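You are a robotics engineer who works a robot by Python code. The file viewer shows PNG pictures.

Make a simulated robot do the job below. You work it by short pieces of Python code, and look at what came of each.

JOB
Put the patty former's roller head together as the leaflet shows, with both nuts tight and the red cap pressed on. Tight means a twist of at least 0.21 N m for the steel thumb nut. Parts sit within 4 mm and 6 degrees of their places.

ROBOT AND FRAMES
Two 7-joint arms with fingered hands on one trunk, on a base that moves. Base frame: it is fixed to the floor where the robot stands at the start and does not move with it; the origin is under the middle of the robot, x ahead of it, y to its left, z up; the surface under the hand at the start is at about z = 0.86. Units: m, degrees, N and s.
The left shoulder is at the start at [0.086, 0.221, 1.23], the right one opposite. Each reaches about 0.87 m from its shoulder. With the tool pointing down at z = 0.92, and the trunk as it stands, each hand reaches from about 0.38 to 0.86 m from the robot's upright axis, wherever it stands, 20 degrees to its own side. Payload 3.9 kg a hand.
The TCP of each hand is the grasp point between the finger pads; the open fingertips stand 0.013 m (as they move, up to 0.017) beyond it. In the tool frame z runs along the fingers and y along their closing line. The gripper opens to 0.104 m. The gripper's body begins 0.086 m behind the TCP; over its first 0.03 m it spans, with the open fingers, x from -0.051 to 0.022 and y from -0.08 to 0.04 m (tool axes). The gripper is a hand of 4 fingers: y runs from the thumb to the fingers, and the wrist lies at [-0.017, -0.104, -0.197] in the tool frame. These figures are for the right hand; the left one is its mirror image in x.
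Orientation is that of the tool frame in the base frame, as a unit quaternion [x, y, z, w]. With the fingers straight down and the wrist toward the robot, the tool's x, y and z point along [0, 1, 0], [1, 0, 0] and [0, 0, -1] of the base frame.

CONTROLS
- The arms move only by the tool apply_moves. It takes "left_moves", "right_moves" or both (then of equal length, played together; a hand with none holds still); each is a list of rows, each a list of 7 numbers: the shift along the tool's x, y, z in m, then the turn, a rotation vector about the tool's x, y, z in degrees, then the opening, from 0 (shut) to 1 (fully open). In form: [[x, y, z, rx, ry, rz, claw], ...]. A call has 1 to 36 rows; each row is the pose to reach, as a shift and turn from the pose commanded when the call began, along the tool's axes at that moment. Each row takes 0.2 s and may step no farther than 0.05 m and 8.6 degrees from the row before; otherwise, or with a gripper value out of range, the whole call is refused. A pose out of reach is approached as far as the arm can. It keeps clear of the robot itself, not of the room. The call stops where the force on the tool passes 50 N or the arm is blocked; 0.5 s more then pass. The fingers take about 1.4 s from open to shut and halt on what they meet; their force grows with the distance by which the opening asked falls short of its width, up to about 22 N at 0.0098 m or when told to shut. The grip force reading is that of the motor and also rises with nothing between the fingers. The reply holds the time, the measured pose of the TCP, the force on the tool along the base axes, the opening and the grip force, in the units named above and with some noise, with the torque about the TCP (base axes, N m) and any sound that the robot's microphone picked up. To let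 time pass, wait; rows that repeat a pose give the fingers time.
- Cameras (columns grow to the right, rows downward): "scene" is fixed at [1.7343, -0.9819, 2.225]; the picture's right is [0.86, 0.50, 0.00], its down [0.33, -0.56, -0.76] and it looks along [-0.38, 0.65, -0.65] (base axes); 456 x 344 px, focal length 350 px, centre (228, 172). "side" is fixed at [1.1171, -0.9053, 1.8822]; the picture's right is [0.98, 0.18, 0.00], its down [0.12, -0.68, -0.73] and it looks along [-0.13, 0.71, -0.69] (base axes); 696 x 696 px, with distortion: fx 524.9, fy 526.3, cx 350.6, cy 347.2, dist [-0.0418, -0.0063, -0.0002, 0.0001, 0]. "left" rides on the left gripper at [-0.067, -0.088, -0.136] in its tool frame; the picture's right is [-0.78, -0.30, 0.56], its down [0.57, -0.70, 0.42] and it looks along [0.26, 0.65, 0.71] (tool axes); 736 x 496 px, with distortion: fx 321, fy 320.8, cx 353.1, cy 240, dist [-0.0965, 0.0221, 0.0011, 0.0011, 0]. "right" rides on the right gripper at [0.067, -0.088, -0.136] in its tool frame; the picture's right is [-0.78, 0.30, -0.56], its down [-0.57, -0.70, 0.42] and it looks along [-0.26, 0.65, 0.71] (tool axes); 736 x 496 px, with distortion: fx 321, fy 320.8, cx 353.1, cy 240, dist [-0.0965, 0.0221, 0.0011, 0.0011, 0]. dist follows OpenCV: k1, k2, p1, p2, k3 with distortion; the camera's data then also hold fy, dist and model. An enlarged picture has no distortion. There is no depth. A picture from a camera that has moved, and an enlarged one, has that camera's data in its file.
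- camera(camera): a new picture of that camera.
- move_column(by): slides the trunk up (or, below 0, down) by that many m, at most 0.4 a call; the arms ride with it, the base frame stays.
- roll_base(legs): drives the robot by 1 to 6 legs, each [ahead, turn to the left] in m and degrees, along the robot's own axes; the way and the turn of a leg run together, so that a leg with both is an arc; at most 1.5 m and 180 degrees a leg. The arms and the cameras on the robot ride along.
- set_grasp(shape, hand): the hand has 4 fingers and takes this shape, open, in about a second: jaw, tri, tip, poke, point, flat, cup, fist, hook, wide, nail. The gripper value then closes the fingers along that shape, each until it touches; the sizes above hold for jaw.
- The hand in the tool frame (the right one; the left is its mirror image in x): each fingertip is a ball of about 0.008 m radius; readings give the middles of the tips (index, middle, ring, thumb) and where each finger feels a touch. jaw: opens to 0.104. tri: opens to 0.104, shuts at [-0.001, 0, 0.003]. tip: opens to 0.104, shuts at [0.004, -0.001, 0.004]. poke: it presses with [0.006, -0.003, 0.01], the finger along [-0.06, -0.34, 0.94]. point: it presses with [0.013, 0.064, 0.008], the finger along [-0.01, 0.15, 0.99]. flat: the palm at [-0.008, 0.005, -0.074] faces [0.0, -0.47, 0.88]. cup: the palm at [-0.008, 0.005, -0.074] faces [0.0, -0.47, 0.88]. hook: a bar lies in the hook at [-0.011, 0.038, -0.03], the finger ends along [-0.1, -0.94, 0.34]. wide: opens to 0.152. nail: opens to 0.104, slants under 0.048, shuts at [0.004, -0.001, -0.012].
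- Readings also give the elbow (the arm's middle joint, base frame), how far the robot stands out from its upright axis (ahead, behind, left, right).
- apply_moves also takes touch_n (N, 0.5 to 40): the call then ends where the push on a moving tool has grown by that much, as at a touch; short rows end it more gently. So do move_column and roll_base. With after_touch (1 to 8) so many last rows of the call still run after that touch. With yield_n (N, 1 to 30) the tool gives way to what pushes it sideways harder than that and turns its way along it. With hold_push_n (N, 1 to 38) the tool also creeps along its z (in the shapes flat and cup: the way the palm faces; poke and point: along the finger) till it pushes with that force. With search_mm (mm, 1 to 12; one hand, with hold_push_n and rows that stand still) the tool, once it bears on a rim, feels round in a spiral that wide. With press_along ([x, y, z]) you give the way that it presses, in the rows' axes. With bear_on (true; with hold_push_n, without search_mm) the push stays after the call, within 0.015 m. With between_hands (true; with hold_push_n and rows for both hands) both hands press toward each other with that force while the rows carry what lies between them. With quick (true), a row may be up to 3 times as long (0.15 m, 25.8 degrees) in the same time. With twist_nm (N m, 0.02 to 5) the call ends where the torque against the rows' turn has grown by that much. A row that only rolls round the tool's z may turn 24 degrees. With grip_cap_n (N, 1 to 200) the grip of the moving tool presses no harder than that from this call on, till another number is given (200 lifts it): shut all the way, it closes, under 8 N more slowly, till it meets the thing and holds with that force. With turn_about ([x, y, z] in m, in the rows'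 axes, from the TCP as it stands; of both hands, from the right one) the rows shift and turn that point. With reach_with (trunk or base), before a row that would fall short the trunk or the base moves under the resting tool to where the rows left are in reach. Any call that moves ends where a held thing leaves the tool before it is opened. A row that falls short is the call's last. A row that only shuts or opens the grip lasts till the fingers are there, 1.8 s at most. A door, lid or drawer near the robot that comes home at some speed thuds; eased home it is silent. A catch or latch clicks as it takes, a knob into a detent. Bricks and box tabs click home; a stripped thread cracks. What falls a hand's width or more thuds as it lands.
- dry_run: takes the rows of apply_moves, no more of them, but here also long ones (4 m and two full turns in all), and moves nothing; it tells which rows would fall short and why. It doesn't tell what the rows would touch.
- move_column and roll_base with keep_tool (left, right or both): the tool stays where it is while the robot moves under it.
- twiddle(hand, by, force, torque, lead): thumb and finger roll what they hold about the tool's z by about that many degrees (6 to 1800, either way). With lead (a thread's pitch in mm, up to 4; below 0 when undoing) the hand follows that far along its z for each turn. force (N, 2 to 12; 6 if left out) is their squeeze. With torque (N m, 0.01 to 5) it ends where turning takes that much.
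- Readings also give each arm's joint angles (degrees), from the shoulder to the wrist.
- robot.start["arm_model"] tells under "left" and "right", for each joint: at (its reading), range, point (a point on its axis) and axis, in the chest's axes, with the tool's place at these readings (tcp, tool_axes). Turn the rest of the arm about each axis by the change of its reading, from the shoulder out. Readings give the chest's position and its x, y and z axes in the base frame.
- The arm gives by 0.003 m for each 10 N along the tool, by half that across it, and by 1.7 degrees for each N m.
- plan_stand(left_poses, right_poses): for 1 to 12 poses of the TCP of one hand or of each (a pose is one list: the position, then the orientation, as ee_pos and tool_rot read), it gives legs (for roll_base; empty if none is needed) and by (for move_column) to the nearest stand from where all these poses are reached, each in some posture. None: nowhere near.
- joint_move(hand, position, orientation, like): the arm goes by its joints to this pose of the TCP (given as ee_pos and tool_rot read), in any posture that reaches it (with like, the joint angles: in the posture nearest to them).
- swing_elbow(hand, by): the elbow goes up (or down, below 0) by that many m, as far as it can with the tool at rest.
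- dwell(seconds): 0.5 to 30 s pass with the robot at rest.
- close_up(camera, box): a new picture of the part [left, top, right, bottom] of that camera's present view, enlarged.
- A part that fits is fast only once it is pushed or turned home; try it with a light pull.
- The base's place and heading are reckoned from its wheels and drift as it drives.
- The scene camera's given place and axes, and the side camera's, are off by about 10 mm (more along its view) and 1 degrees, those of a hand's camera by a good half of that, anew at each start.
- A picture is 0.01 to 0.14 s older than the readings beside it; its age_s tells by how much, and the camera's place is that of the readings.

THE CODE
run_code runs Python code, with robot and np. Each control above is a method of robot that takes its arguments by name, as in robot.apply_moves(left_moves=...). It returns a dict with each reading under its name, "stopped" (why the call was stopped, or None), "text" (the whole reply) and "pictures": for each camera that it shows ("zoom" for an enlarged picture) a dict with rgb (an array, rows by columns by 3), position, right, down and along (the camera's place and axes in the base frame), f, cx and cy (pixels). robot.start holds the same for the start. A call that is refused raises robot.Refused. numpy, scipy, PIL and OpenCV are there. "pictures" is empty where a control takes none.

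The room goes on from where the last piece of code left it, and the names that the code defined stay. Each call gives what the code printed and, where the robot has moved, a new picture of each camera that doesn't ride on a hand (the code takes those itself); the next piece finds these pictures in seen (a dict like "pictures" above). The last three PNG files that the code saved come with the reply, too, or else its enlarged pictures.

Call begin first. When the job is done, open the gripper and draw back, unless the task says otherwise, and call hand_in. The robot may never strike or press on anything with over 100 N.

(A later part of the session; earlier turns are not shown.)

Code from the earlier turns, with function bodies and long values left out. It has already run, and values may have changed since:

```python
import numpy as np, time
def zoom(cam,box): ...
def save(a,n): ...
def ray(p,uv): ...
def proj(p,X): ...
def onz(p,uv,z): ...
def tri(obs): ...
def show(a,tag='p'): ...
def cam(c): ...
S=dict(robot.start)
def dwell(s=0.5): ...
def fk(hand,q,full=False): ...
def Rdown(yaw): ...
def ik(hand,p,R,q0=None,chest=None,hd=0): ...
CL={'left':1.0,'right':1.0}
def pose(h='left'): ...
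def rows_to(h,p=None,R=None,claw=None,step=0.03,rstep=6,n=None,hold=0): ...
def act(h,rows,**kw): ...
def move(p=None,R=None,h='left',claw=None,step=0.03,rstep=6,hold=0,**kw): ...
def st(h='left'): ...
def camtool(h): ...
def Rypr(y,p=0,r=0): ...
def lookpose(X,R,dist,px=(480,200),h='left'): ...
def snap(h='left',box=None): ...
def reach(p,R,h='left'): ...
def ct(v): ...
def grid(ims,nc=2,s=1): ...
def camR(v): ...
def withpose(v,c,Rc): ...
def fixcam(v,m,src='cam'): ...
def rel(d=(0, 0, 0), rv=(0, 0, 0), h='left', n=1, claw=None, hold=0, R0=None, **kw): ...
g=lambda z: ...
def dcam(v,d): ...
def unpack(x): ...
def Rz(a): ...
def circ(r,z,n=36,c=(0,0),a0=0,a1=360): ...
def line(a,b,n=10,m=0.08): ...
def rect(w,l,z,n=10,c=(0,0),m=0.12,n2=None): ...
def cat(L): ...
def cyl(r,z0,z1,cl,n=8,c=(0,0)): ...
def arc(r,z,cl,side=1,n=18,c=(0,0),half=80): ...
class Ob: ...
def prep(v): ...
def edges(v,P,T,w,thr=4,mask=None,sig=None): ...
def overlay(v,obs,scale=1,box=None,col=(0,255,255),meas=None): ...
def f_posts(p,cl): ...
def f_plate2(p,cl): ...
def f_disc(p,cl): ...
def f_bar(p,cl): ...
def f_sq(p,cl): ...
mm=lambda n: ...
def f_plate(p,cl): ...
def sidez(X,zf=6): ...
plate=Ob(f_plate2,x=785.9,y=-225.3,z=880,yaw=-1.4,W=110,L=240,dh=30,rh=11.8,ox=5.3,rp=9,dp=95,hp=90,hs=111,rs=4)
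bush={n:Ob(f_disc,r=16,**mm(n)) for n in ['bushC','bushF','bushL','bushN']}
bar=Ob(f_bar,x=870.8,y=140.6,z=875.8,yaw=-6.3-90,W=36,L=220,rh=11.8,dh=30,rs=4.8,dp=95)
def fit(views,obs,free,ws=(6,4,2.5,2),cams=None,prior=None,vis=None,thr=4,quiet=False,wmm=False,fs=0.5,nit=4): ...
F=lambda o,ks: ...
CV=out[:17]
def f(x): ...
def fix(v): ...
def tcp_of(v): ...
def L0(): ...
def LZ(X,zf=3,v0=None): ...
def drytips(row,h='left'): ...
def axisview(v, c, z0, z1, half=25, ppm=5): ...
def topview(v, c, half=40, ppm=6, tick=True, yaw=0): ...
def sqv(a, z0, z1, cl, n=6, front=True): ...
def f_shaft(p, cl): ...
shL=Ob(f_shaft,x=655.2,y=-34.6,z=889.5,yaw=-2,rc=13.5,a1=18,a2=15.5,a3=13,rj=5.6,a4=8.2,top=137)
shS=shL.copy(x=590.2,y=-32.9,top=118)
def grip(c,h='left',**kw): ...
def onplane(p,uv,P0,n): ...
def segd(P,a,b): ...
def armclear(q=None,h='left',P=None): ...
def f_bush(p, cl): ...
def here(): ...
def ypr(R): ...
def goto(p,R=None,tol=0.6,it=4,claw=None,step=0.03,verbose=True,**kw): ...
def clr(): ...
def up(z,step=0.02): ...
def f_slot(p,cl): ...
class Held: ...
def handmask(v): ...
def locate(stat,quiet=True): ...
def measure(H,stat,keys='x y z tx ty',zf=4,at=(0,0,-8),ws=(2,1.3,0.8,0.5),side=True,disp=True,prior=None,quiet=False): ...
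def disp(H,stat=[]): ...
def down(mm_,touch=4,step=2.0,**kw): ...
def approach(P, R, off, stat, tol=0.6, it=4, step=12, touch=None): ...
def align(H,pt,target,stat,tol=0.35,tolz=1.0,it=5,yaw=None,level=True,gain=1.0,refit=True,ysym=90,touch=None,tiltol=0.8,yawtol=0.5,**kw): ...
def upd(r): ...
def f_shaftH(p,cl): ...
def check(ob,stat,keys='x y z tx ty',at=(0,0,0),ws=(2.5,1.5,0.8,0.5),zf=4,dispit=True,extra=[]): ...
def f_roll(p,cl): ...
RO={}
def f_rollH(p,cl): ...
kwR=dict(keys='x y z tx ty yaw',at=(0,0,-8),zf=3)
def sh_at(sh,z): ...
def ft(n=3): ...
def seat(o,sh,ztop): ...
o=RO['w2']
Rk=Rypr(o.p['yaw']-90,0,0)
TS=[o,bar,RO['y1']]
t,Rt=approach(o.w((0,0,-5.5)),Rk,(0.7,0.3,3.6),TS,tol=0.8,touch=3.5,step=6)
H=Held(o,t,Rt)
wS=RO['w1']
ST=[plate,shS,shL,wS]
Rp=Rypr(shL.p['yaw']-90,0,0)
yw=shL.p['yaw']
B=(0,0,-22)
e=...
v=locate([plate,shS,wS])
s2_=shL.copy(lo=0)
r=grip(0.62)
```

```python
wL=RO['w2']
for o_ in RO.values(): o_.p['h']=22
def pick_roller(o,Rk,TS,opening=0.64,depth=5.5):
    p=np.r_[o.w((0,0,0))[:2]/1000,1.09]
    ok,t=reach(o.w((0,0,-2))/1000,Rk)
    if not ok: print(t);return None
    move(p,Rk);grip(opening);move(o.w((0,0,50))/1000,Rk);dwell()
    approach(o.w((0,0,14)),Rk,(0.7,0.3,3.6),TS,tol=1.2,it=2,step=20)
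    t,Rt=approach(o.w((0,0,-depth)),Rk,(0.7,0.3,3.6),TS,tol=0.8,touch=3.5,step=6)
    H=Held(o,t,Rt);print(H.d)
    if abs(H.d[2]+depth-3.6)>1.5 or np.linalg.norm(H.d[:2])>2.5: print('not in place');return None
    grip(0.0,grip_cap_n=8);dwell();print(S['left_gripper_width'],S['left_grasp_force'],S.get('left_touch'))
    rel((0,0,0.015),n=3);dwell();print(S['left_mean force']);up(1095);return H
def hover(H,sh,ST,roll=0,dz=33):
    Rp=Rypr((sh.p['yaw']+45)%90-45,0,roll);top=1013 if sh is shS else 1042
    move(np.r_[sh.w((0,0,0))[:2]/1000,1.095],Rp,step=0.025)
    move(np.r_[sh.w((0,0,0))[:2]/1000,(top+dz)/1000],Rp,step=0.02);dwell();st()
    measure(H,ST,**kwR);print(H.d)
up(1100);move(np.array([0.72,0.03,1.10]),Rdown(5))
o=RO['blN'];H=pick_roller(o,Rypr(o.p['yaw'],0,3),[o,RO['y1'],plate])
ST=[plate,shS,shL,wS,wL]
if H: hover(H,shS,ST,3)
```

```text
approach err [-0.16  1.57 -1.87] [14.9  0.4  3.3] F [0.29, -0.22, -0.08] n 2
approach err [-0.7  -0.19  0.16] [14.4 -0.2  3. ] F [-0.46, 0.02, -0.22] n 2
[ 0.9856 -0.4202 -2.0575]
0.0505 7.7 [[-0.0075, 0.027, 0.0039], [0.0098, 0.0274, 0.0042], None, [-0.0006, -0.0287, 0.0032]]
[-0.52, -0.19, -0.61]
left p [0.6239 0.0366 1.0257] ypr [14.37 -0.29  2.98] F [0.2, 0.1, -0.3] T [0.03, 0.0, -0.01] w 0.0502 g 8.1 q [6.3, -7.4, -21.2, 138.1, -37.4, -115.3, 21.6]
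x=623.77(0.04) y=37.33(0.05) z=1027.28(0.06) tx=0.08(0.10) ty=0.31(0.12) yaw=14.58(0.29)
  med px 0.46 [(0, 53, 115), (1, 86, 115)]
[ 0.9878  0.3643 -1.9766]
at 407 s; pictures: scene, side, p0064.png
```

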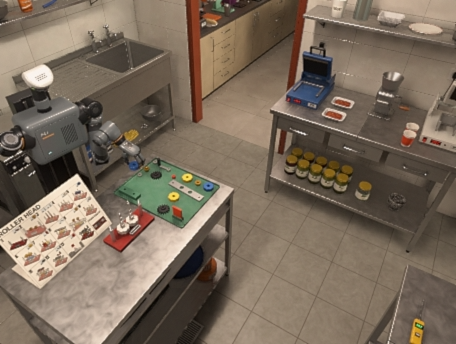

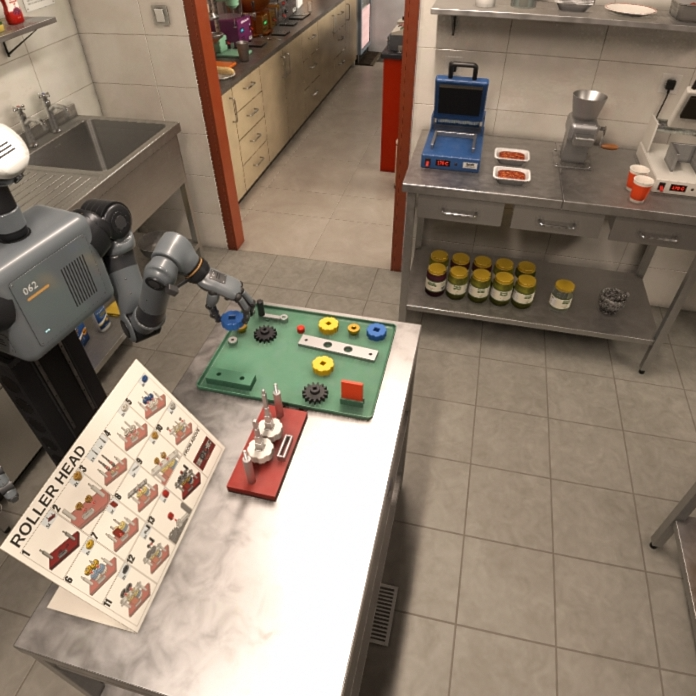

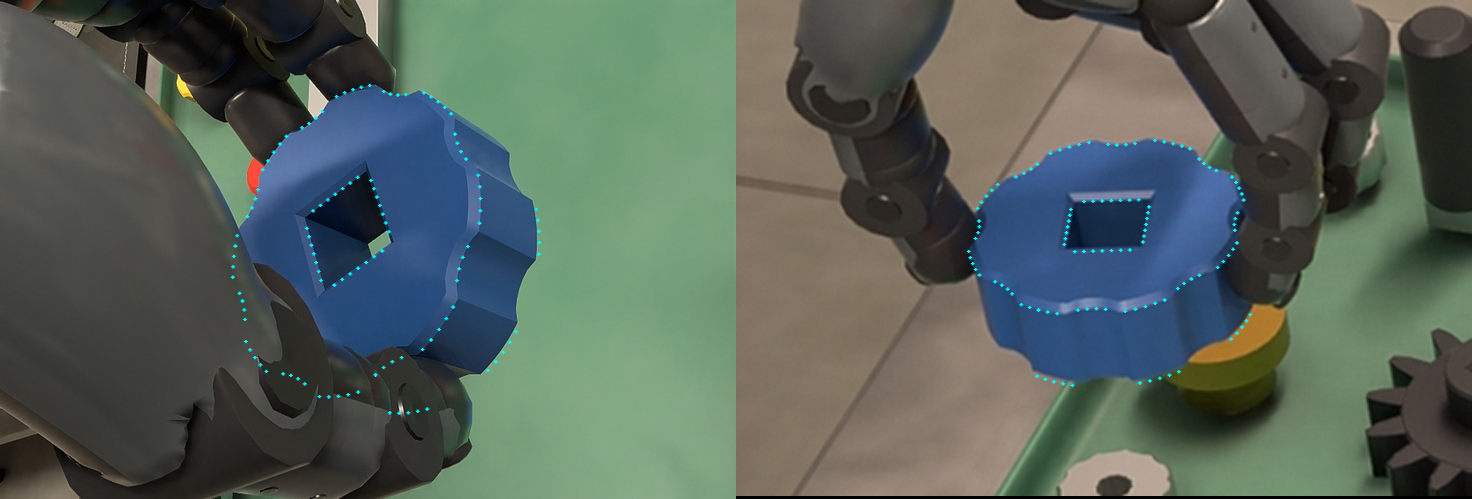

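```python
print(S['text']); print(armclear())
a,t=drytips([0,0,0,0,0,0,0.]);print(t)
p0,R0=pose()
for p,R in [(p0,R0),(p0+[0.04,0,0],R0),(p0+[0.08,0,0],R0),(p0+[0.08,0,0],Rypr(0,0,3))]:
    print(p,ik('left',p,R,q0=np.array([80,80,-100,135,40,-65,110.])))
```

```text
clock: 407.3
left_ee_pos: [0.6239, 0.0366, 1.0257]
left_tool_rot: [0.613, 0.79, 0.018, -0.019]
left_force: [0.2, 0.1, -0.3]
left_mean force: [0.12, 0.18, -0.17]
left_torque: [0.03, 0.0, -0.01]
left_gripper_width: 0.0502
left_grasp_force: 8.1
left_shape: tri
left_fingertips: [[-0.0099, 0.0325, 0.0037], [0.0109, 0.0332, 0.004], [0.0296, -0.0051, -0.0634], [0.0006, -0.035, 0.0027]]
left_touch: [[-0.0078, 0.0269, 0.0039], [0.0089, 0.0278, 0.0038], -, [0.0015, -0.0285, 0.0038]]
left_joint angles: [6.3, -7.4, -21.2, 138.1, -37.4, -115.3, 21.6]
left_elbow: [0.329, 0.0624, 0.9394]
right_ee_pos: [0.5783, -0.6224, 1.298]
right_tool_rot: [0.886, 0.463, 0.001, -0.001]
right_force: [0.1, 0.2, 0.0]
right_mean force: [-0.12, 0.03, -0.13]
right_torque: [-0.01, 0.0, -0.02]
right_gripper_width: 0.1037
right_grasp_force: 0.1
right_shape: jaw
right_fingertips: [[0.0116, 0.0586, 0.0024], [-0.0114, 0.0602, 0.0035], [-0.0355, 0.0594, 0.0005], [-0.0003, -0.0596, 0.0012]]
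right_joint angles: [51.1, 107.1, -19.4, 87.5, -89.5, 88.3, -153.4]
right_elbow: [0.1843, -0.5861, 1.3263]
trunk travel left (down, up): [-0.673, 0.267]
robot x, y, heading: [0.1695, -0.0855, -11.0]
stands out: [0.575, 0.242, 0.286, 0.563]
chest position: [0.171, -0.0836, 1.2204]
chest axes: [[0.9809, -0.1945, -0.0002], [0.1945, 0.9809, 0.0002], [0.0001, -0.0002, 1.0]]
{'fore': np.float64(0.268), 'wrist': np.float64(0.271), 'cam': np.float64(0.183), 'elbow': array([0.33, 0.06, 0.94]), 'j6': array([0.52, 0.02, 1.22])}
every row is in reach
left fingertips at the last pose, as now bent (base frame): [[0.658, 0.035, 1.022], [0.653, 0.055, 1.023], [0.612, 0.061, 1.09], [0.589, 0.029, 1.023]]
[0.6239 0.0366 1.0257] (array([ 140.7846,   64.8433, -144.    ,  141.    ,   77.8718,  -60.8069,  115.3834]), np.float64(54.453873426035216))
[0.6639 0.0366 1.0257] (array([  24.8372,   55.6433,  -31.6243,  141.    ,   28.4869, -112.    ,   80.05  ]), np.float64(11.799581904869466))
[0.7039 0.0366 1.0257] (array([ 68.9386,  85.3254, -75.8547, 141.    ,  49.5904, -85.3919, 101.8612]), np.float64(0.0011196861431508305))
[0.7039 0.0366 1.0257] (array([ 41.1475,  83.0594, -47.2496, 141.    ,  45.5509, -81.983 ,  81.2623]), np.float64(0.001367843339883107))
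at 407 s; pictures: scene, side
```

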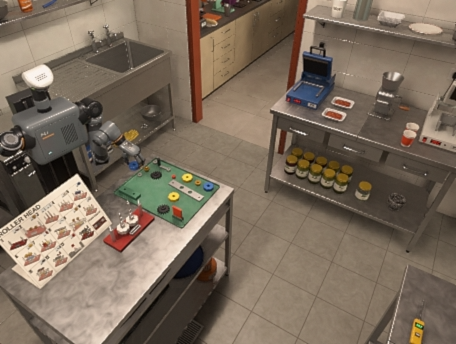

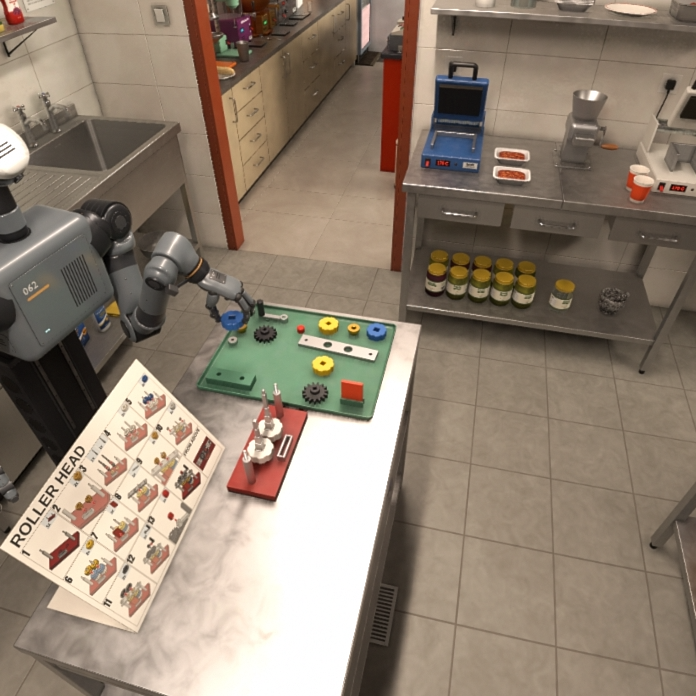

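```python
KNOWN=('clock','left_','right_','trunk travel','robot x','stands out','chest ','left joints allow','right joints allow')
def extra(r): return [l for l in r['text'].split('\n') if l.strip() and not l.startswith(KNOWN)]
class Short(Exception): pass
def act(h,rows,**kw):
    r=upd(robot.apply_moves(**{h+'_moves':rows},**kw)); CL[h]=rows[-1][6]
    ex=extra(r)
    if r['stopped']: print('STOPPED:',r['stopped'][:110])
    for l in ex:
        if not (r['stopped'] and r['stopped'] in l): print('>>',l[:400])
    if any('short' in l for l in ex): raise Short(ex)
    return r
p=np.array([0.74,0.07,1.015]);R=Rypr(-10,0,3);print(reach(p,R))
move(p,R,step=0.02);st();print(S['left_elbow'])
for k in range(3):
    r=upd(robot.swing_elbow(hand='left',by=0.12));print(extra(r),S['left_elbow'],S['left_joint angles'])
```

```text
(True, 'every row is in reach\nleft fingertips at the last pose, as now bent (base frame): [[0.77, 0.054, 1.01], [0.774, 0.075, 1.011], [0.74, 0.097, 1.079], [0.705, 0.077, 1.012]]')
left p [0.7406 0.0699 1.0123] ypr [-9.65  0.23  2.75] F [0.6, 0.1, -0.9] T [-0.02, 0.01, 0.0] w 0.0502 g 8.1 q [16.4, 13.6, -2.7, 126.2, 6.6, -104.9, 12.9]
[0.4066, 0.1563, 0.9599]
[] [0.4224, 0.3354, 1.074] [16.3, 57.9, -16.9, 131.3, 37.0, -87.9, 46.4]
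[] [0.4287, 0.3757, 1.1864] [27.0, 82.2, -33.0, 133.5, 47.8, -71.3, 61.5]
[] [0.4345, 0.3606, 1.3078] [83.7, 96.7, -97.5, 135.7, 49.3, -53.7, 75.2]
at 414 s; pictures: scene, side
```

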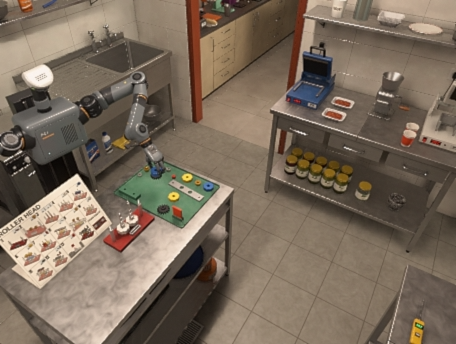

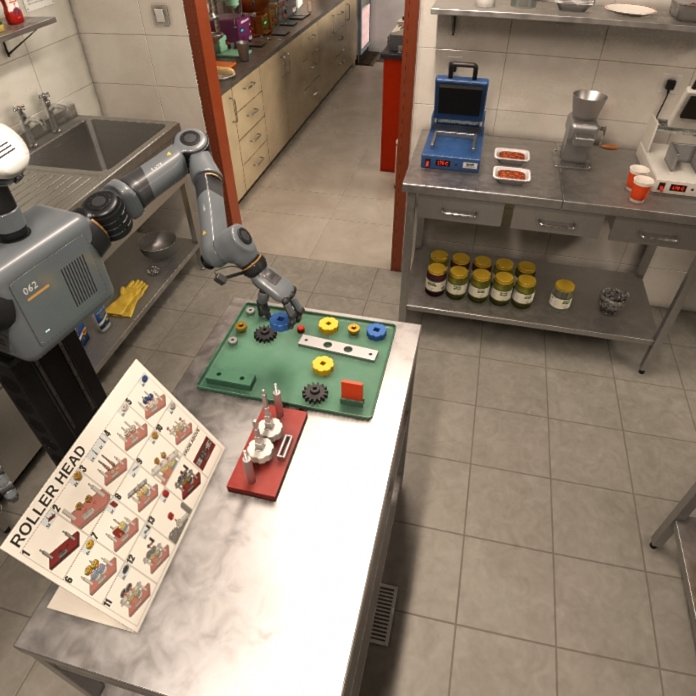

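```python
up(1095);hover(H,shS,ST,3);clr()
def thread(H,sh,ST,zs,B=(0,0,-22)):
    yw=sh.p['yaw']
    for z,tol,touch in zs:
        e=align(H,B,sh_at(sh,z),ST,tol=tol,tolz=2 if tol>0.8 else 1.2,it=2 if tol>0.8 else 4,yaw=yw,touch=touch,gain=1 if tol>0.8 else 0.85,**kwR)
        if e is None: return False
    return True
ok=thread(H,shS,ST,[(1018,1.2,None),(965,0.9,3.5),(942,0.55,3.5)])
disp(H,[shS]);st()
```

```text
left p [ 0.7828 -0.2558  1.0455] ypr [-0.48  0.09  3.  ] F [-0.4, -1.0, -1.3] T [-0.01, -0.03, -0.01] w 0.0499 g 7.7 q [99.6, 32.3, -92.8, 91.9, 65.2, -76.7, 96.1]
x=783.87(0.03) y=-253.70(0.04) z=1046.51(0.05) tx=-0.97(0.11) ty=0.28(0.10) yaw=-1.34(0.27)
  med px 0.33 [(0, 62, 115), (1, 79, 115)]
[ 1.6554  1.0012 -1.565 ]
leaflet 0.183 0.185 0.165 shafts 0.24 0.297 0.297 elbow [0.58 0.09 1.3 ]
  0 err [ 0.77 -0.31 -6.63] rot [ 1.01 -0.3   0.88] F [0.15, 0.26, -0.35]
  1 err [-0.53 -0.45  0.06] rot [-0.44  0.31 -0.96] F [0.41, -0.18, -0.28]
  2 err [-0.25  0.44  0.44] rot [-0.32  0.15 -0.27] F [0.29, 0.06, -0.56]
  0 err [ -0.2    0.45 -52.68] rot [-0.3   0.16 -0.27] F [0.29, 0.06, -0.56]
  1 err [-0.93  1.67  0.05] rot [-0.4   0.22 -1.18] F [0.02, -0.26, -0.58]
  2 err [-0.34 -0.29 -0.06] rot [-0.97  0.02  0.33] F [0.04, -0.28, -0.61]
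  0 err [ -0.3   -0.31 -23.11] rot [-0.99 -0.02  0.29] F [0.04, -0.28, -0.61]
  1 err [-0.3   0.13 -3.04] rot [-0.46  0.24  0.13] F [-0.03, -0.06, -0.48]
  2 err [-0.68 -0.7  -0.77] rot [-0.4   0.1   0.03] F [0.43, 0.11, -0.8]
  3 err [ 0.96  0.74 -0.45] rot [-0.16  0.06  0.24] F [0.58, 0.08, -0.52]
  4 err [ 0.13 -0.38 -0.82] rot [0.55 0.11 0.33] F [-0.13, -0.17, -0.65]
left p [ 0.7816 -0.2548  0.9643] ypr [-1.47 -0.45  3.08] F [1.0, 0.1, 0.1] T [0.0, -0.03, -0.01] w 0.0499 g 8.3 q [92.9, 28.8, -98.0, 90.0, 56.7, -71.3, 100.8]
at 432 s; pictures: scene, side, p0065.png, p0066.png
```

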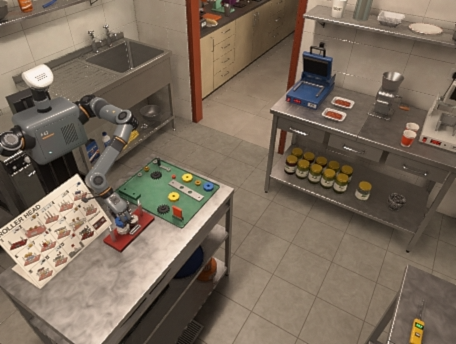

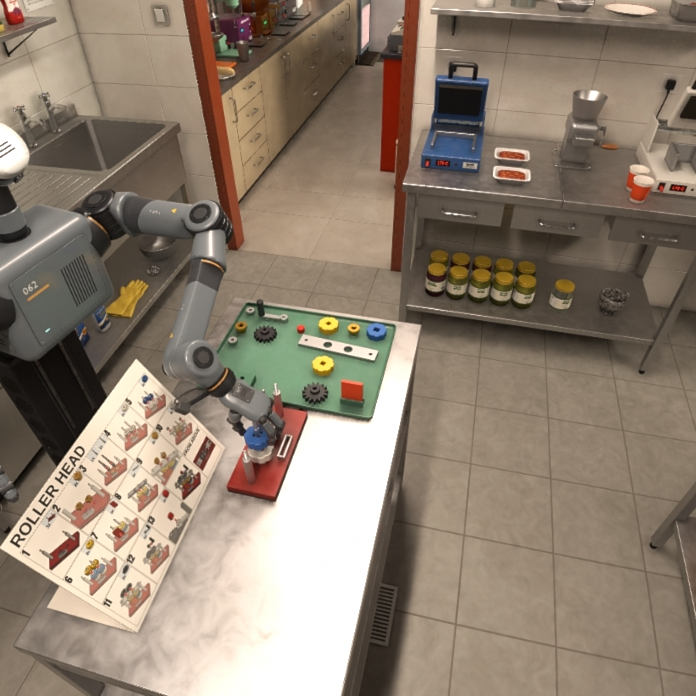

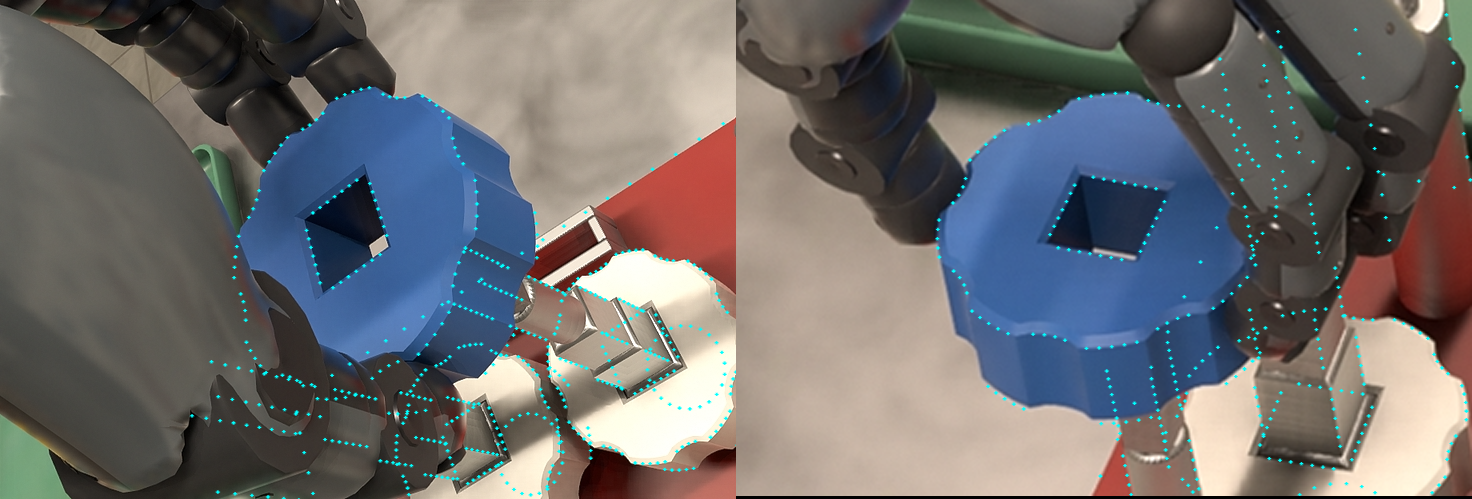

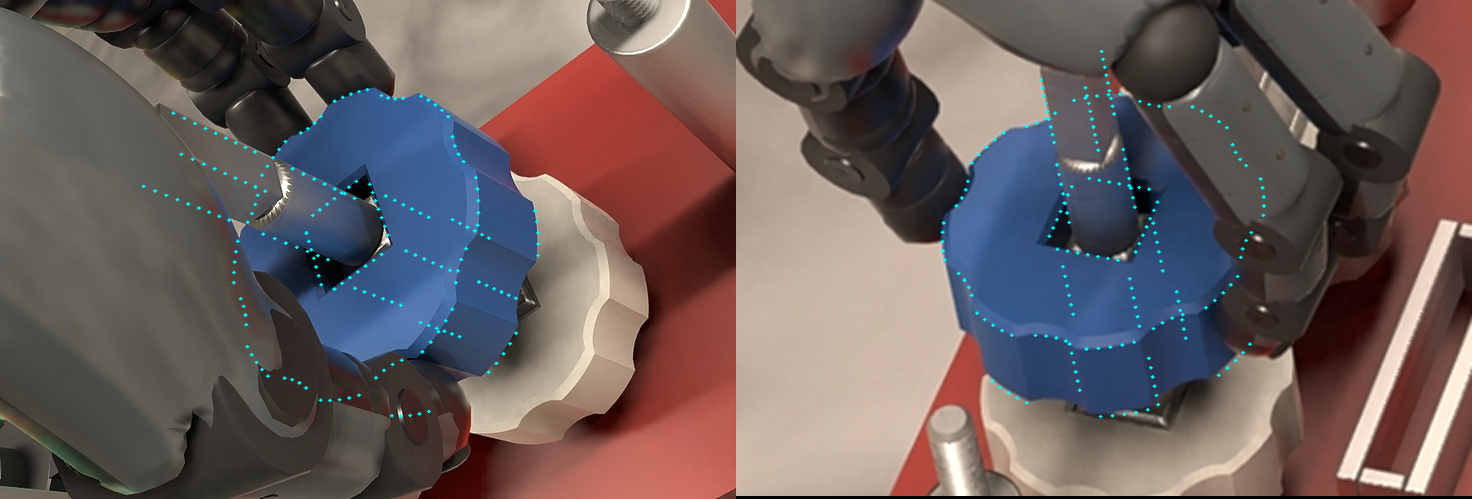

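```python
def finish_roller(H,sh,ST,ztop,drop,others,newlo):
    o=H.ob
    r=down(10,3.5,2)
    measure(H,ST,quiet=True,disp=False,**kwR);gap=o.p['z']-ztop;print('gap',gap,S['left_mean force'])
    if gap>16: disp(H,[sh]);return False
    if gap-drop>1.5:
        r=down(gap-drop,3.5,2.5)
        measure(H,ST,quiet=True,disp=False,**kwR);gap=o.p['z']-ztop;print('gap',gap,S['left_mean force'])
    grip(0.61);dwell();rel((0,0,0.05),n=5);dwell()
    seat(o,sh,ztop);sh.p.update(lo=newlo)
    check(o,others,'x y z tx ty yaw',at=(0,0,0),zf=3,extra=[sh]);print(o.w((0,0,0))-sh_at(sh,ztop));return True
finish_roller(H,shS,ST,938.5,3,[plate,shL,wL],44)
```

```text
gap 15.966897237670764 [-0.49, -0.43, -0.54]
gap 3.8705069122731857 [0.5, 0.08, -0.24]
x=785.57(0.03) y=-254.50(0.04) z=938.56(0.07) tx=-0.25(0.13) ty=0.13(0.12) yaw=88.35(0.26)
  med px 0.30 [(0, 65, 115), (1, 74, 115)]
[ 1.1715 -0.0416  0.0577]
at 440 s; pictures: scene, side, p0067.png
```

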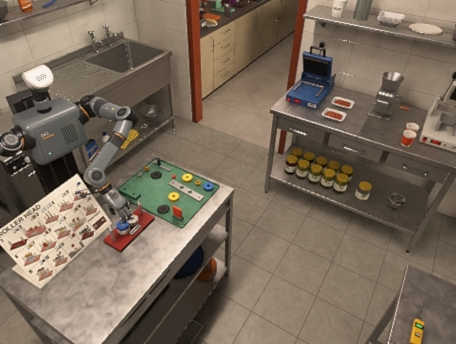

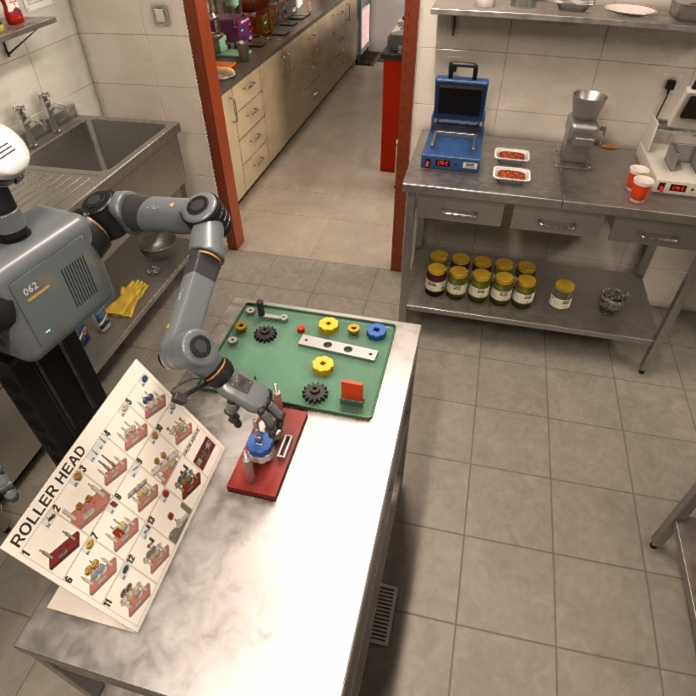

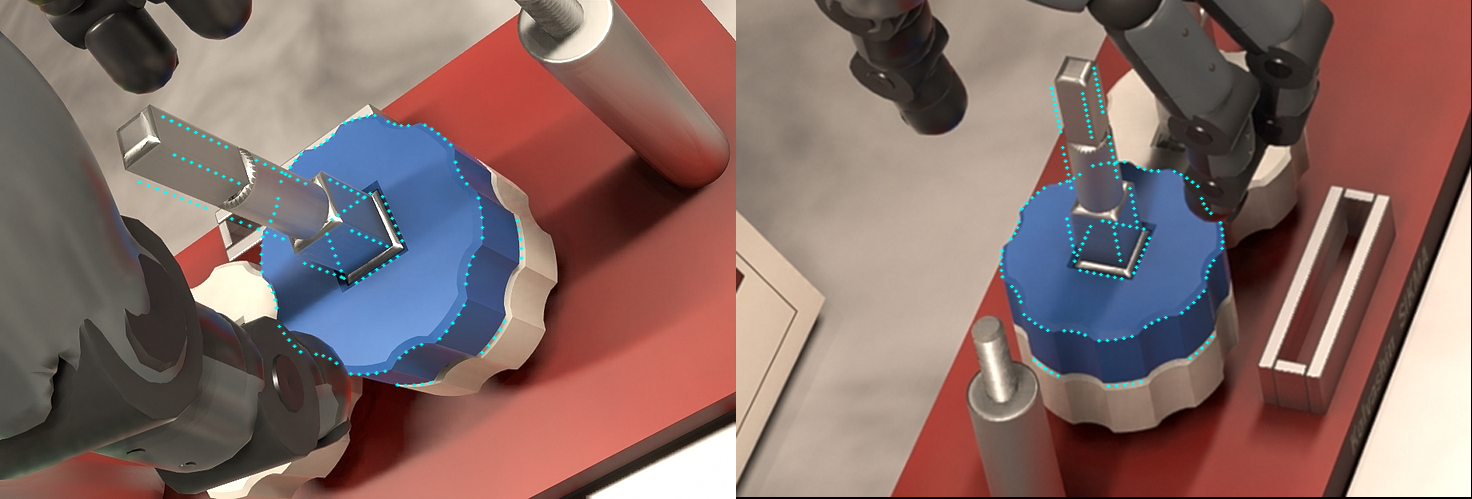

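```python
STACK={'S':[wS,RO['blN']],'L':[wL]}
def refit(dispit=False):
    v=locate([plate]);c=plate.w((0,0,70));vs=[LZ(c,2.2,v),sidez(c)]
    for sh,k in [(shS,'S'),(shL,'L')]:
        top=STACK[k][-1]
        fit(vs,[sh,top],F(sh,'x y yaw')+F(top,'x y yaw'),ws=(2,1.2,0.7,0.5),wmm=True,prior=dict(x=2,y=2,yaw=5),fs=0.7,quiet=True)
        print(k,'shaft',np.round([sh.p[a] for a in ('x','y','yaw')],2),'roller',np.round([top.p[a] for a in ('x','y','yaw')],2))
    if dispit: show(grid([overlay(w,[shS,shL,STACK['S'][-1],STACK['L'][-1]]) for w in vs],2))
up(1075);dwell();refit(True)
up(1100);move(np.array([0.85,0.1,1.09]),Rdown(-10))
o=RO['blF'];print(o);print(reach(o.w((0,0,-2))/1000,Rypr(o.p['yaw'],0,0)));print(reach(o.w((0,0,-2))/1000,Rypr(o.p['yaw']+90,0,0)))
show(topview(CV[7],(965,223,881),70,5))
```

```text
S shaft [ 785.7  -254.66   89.  ] roller [ 785.58 -254.45   88.33]
L shaft [ 787.11 -194.73   90.62] roller [ 787.15 -194.84   90.39]
yaw=-12.23 tx=0.00 ty=0.00 x=966.36 y=223.07 z=886.37 r=28.99 ch=1.00 dn=39.17 rn=12.25 a=16.51 h=22.00
(True, 'every row is in reach\nleft fingertips at the last pose, as now bent (base frame): [[1.005, 0.204, 0.883], [1.011, 0.224, 0.883], [0.969, 0.253, 0.941], [0.93, 0.23, 0.884]]')
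(True, 'every row is in reach\nleft fingertips at the last pose, as now bent (base frame): [[0.987, 0.258, 0.883], [0.967, 0.263, 0.883], [0.938, 0.221, 0.941], [0.961, 0.183, 0.884]]')
at 446 s; pictures: scene, side, p0068.png, p0069.png
```

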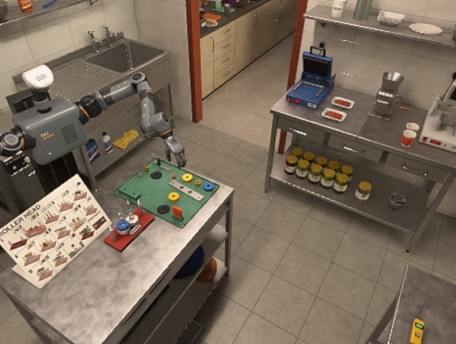

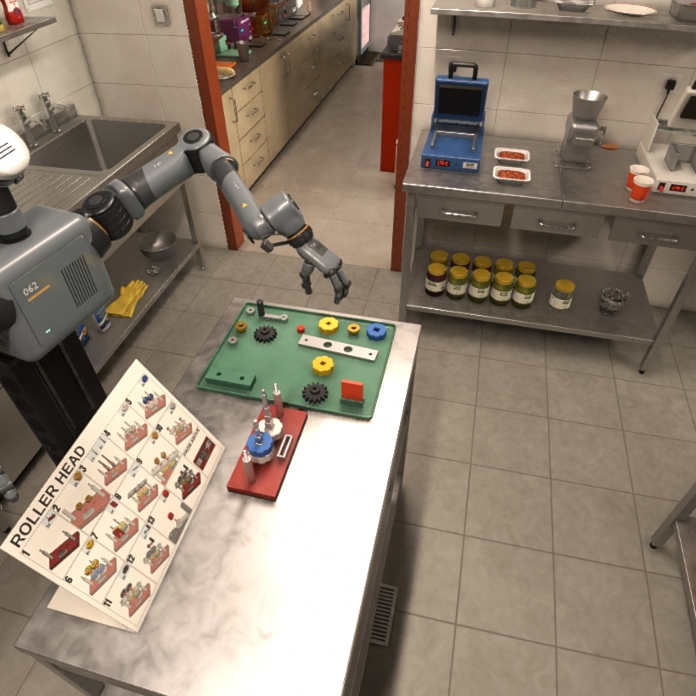

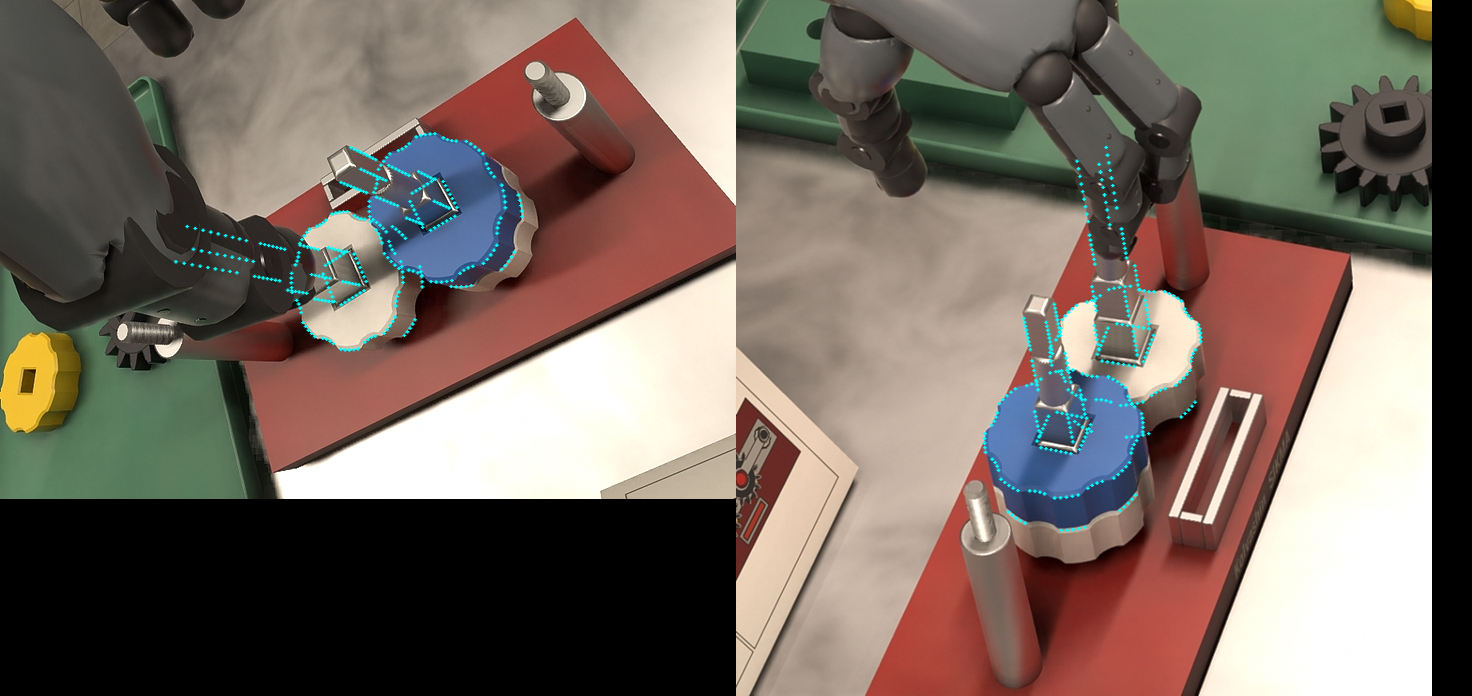

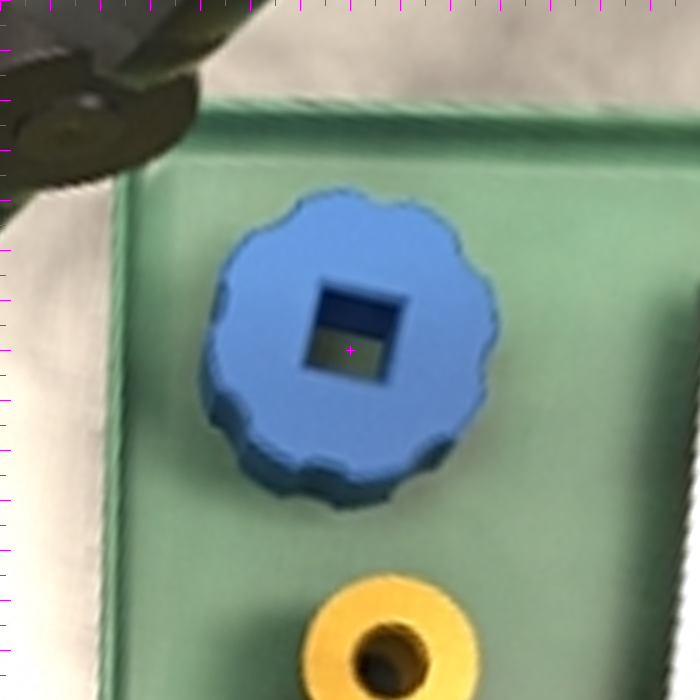

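```python
H=pick_roller(o,Rypr(o.p['yaw'],0,0),[o,bush['bushF'],bar],opening=0.60)
ST=[plate,shS,shL,RO['blN'],wL]
if H:
    move(np.array([0.85,0.0,1.095]),Rdown(-5))
    hover(H,shL,ST,0)
    ok=thread(H,shL,ST,[(1046,1.2,None),(965,0.9,3.5),(942,0.55,3.5)])
    disp(H,[shL]);st()
```

```text
approach err [-0.34 -0.11 -0.76] [-12.    0.2   0.1] F [0.08, 0.12, 0.41] n 2
approach err [-0.11 -0.31  0.61] [-12.1  -0.1  -0.2] F [0.0, -0.03, 0.16] n 2
[ 0.3597  0.266  -2.5136]
0.0501 8.5 [[-0.0084, 0.0276, 0.0044], [0.0087, 0.0269, 0.0039], None, [0.0003, -0.0286, 0.0028]]
[-0.1, 0.05, -0.85]
left p [ 0.7874 -0.1931  1.0737] ypr [ 0.49  0.24 -0.24] F [0.5, -0.1, 0.5] T [-0.01, 0.02, -0.01] w 0.0503 g 8.0 q [100.1, 46.6, -92.2, 104.0, 65.7, -74.4, 96.4]
x=788.10(0.03) y=-192.56(0.04) z=1075.84(0.05) tx=0.04(0.11) ty=0.23(0.10) yaw=0.49(0.25)
  med px 0.27 [(0, 58, 115), (1, 79, 115)]
[ 0.7476  0.9015 -1.9188]
  0 err [-0.75 -2.22 -7.89] rot [ 0.03 -0.21  0.21] F [0.17, 0.22, -0.69]
  1 err [-0.7   0.31 -0.6 ] rot [ 1.64 -0.6  -0.59] F [0.09, 0.07, -0.29]
  2 err [0.15 0.66 0.21] rot [ 0.06  0.2  -0.28] F [-0.42, 0.23, -0.36]
  0 err [  0.14   0.57 -80.76] rot [ 0.13  0.27 -0.25] F [-0.42, 0.23, -0.36]
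  1 err [-0.22 -1.12  0.82] rot [-0.07 -0.03 -0.08] F [0.2, 0.28, -0.42]
  2 err [ 0.54 -0.44  0.02] rot [-0.13  0.01 -0.2 ] F [-0.05, -0.21, -0.82]
  0 err [  0.51  -0.47 -22.95] rot [-0.1   0.03 -0.27] F [-0.05, -0.21, -0.82]
  1 err [ 0.27 -0.25 -3.13] rot [-0.16  0.05  0.05] F [-0.2, 0.01, -0.76]
  2 err [ 0.03 -0.37  0.16] rot [-0.37  0.42  0.24] F [-0.04, -0.03, -0.49]
left p [ 0.7855 -0.1966  0.9624] ypr [-0.01 -0.41  1.54] F [-0.2, -0.1, -0.3] T [-0.01, 0.02, 0.01] w 0.0494 g 7.6 q [92.0, 40.1, -100.1, 100.6, 53.6, -69.1, 103.7]
at 478 s; pictures: scene, side, p0070.png, p0071.png
```

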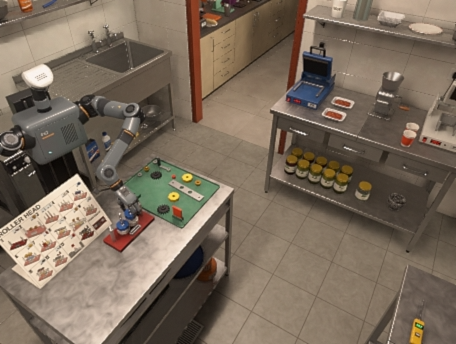

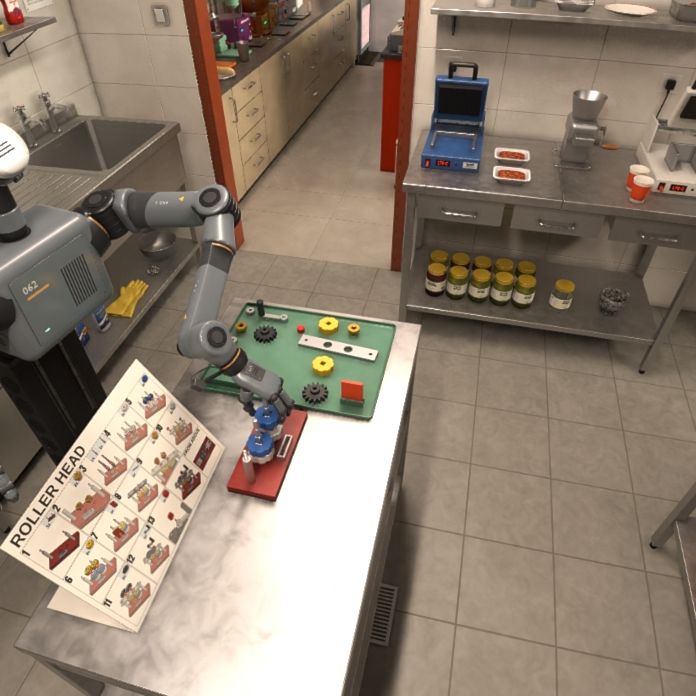

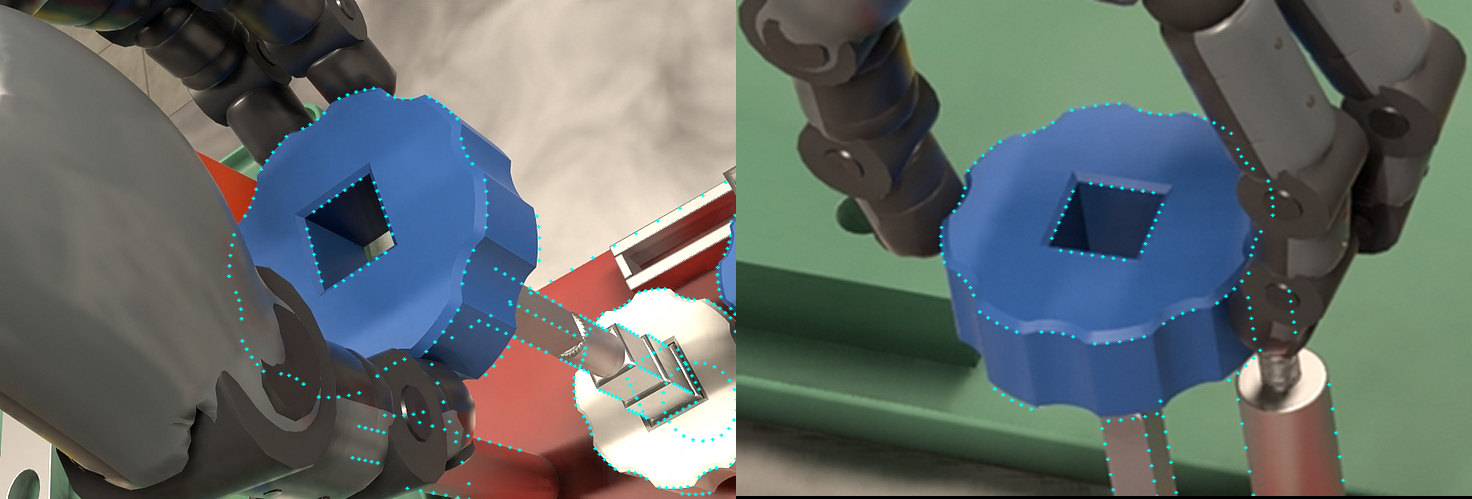

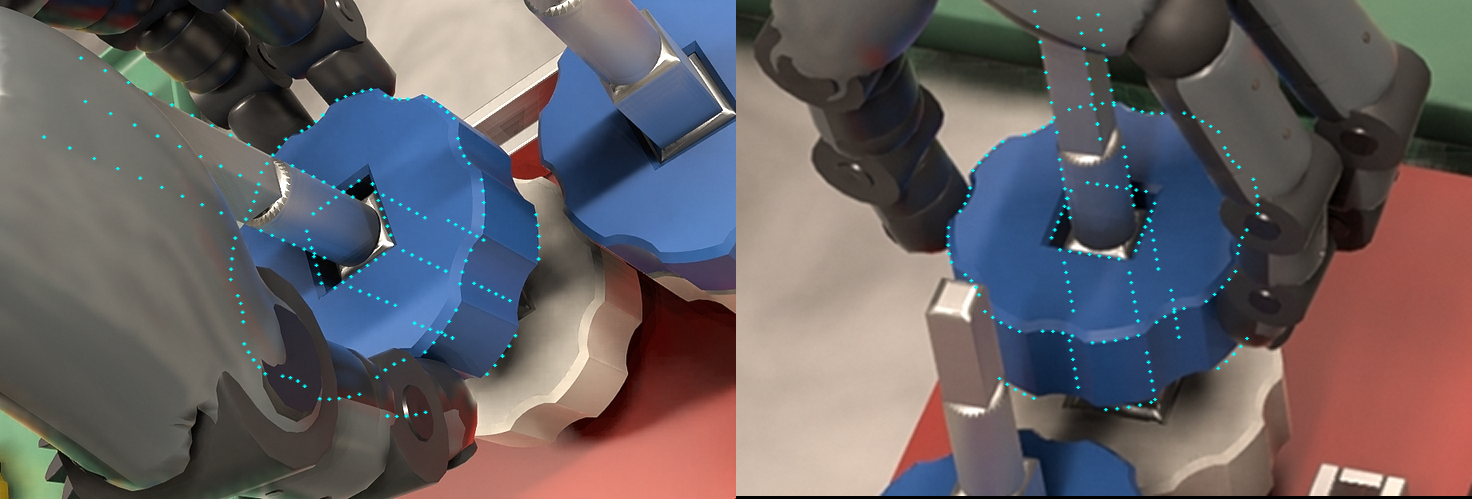

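```python
r=rel((0,-0.0002,-0.005),n=3);dwell()
measure(H,ST,quiet=True,disp=False,**kwR);print(o.w((0,0,-22))-sh_at(shL,916.5),o,S['left_mean force'])
grip(0.62);dwell();rel((0,0,0.05),n=5);dwell()
seat(o,shL,938.5);shL.p.update(lo=44);STACK['L'].append(o)
check(o,[plate,shS,RO['blN']],'x y z tx ty yaw',at=(0,0,0),zf=3,extra=[shL]);print(o.w((0,0,0))-sh_at(shL,938.5))
```

```text
[-0.4973 -0.6012 21.4178] yaw=0.46 tx=0.28 ty=-0.11 x=786.59 y=-195.45 z=959.92 r=28.99 ch=1.00 dn=39.17 rn=12.25 a=16.51 h=22.00 [0.23, 0.53, -0.47]
x=786.93(0.03) y=-195.08(0.04) z=938.42(0.07) tx=-0.10(0.13) ty=-0.13(0.14) yaw=90.27(0.25)
  med px 0.33 [(0, 71, 115), (1, 72, 115)]
[-0.2146 -0.3293 -0.0807]
at 483 s; pictures: scene, side, p0072.png
```

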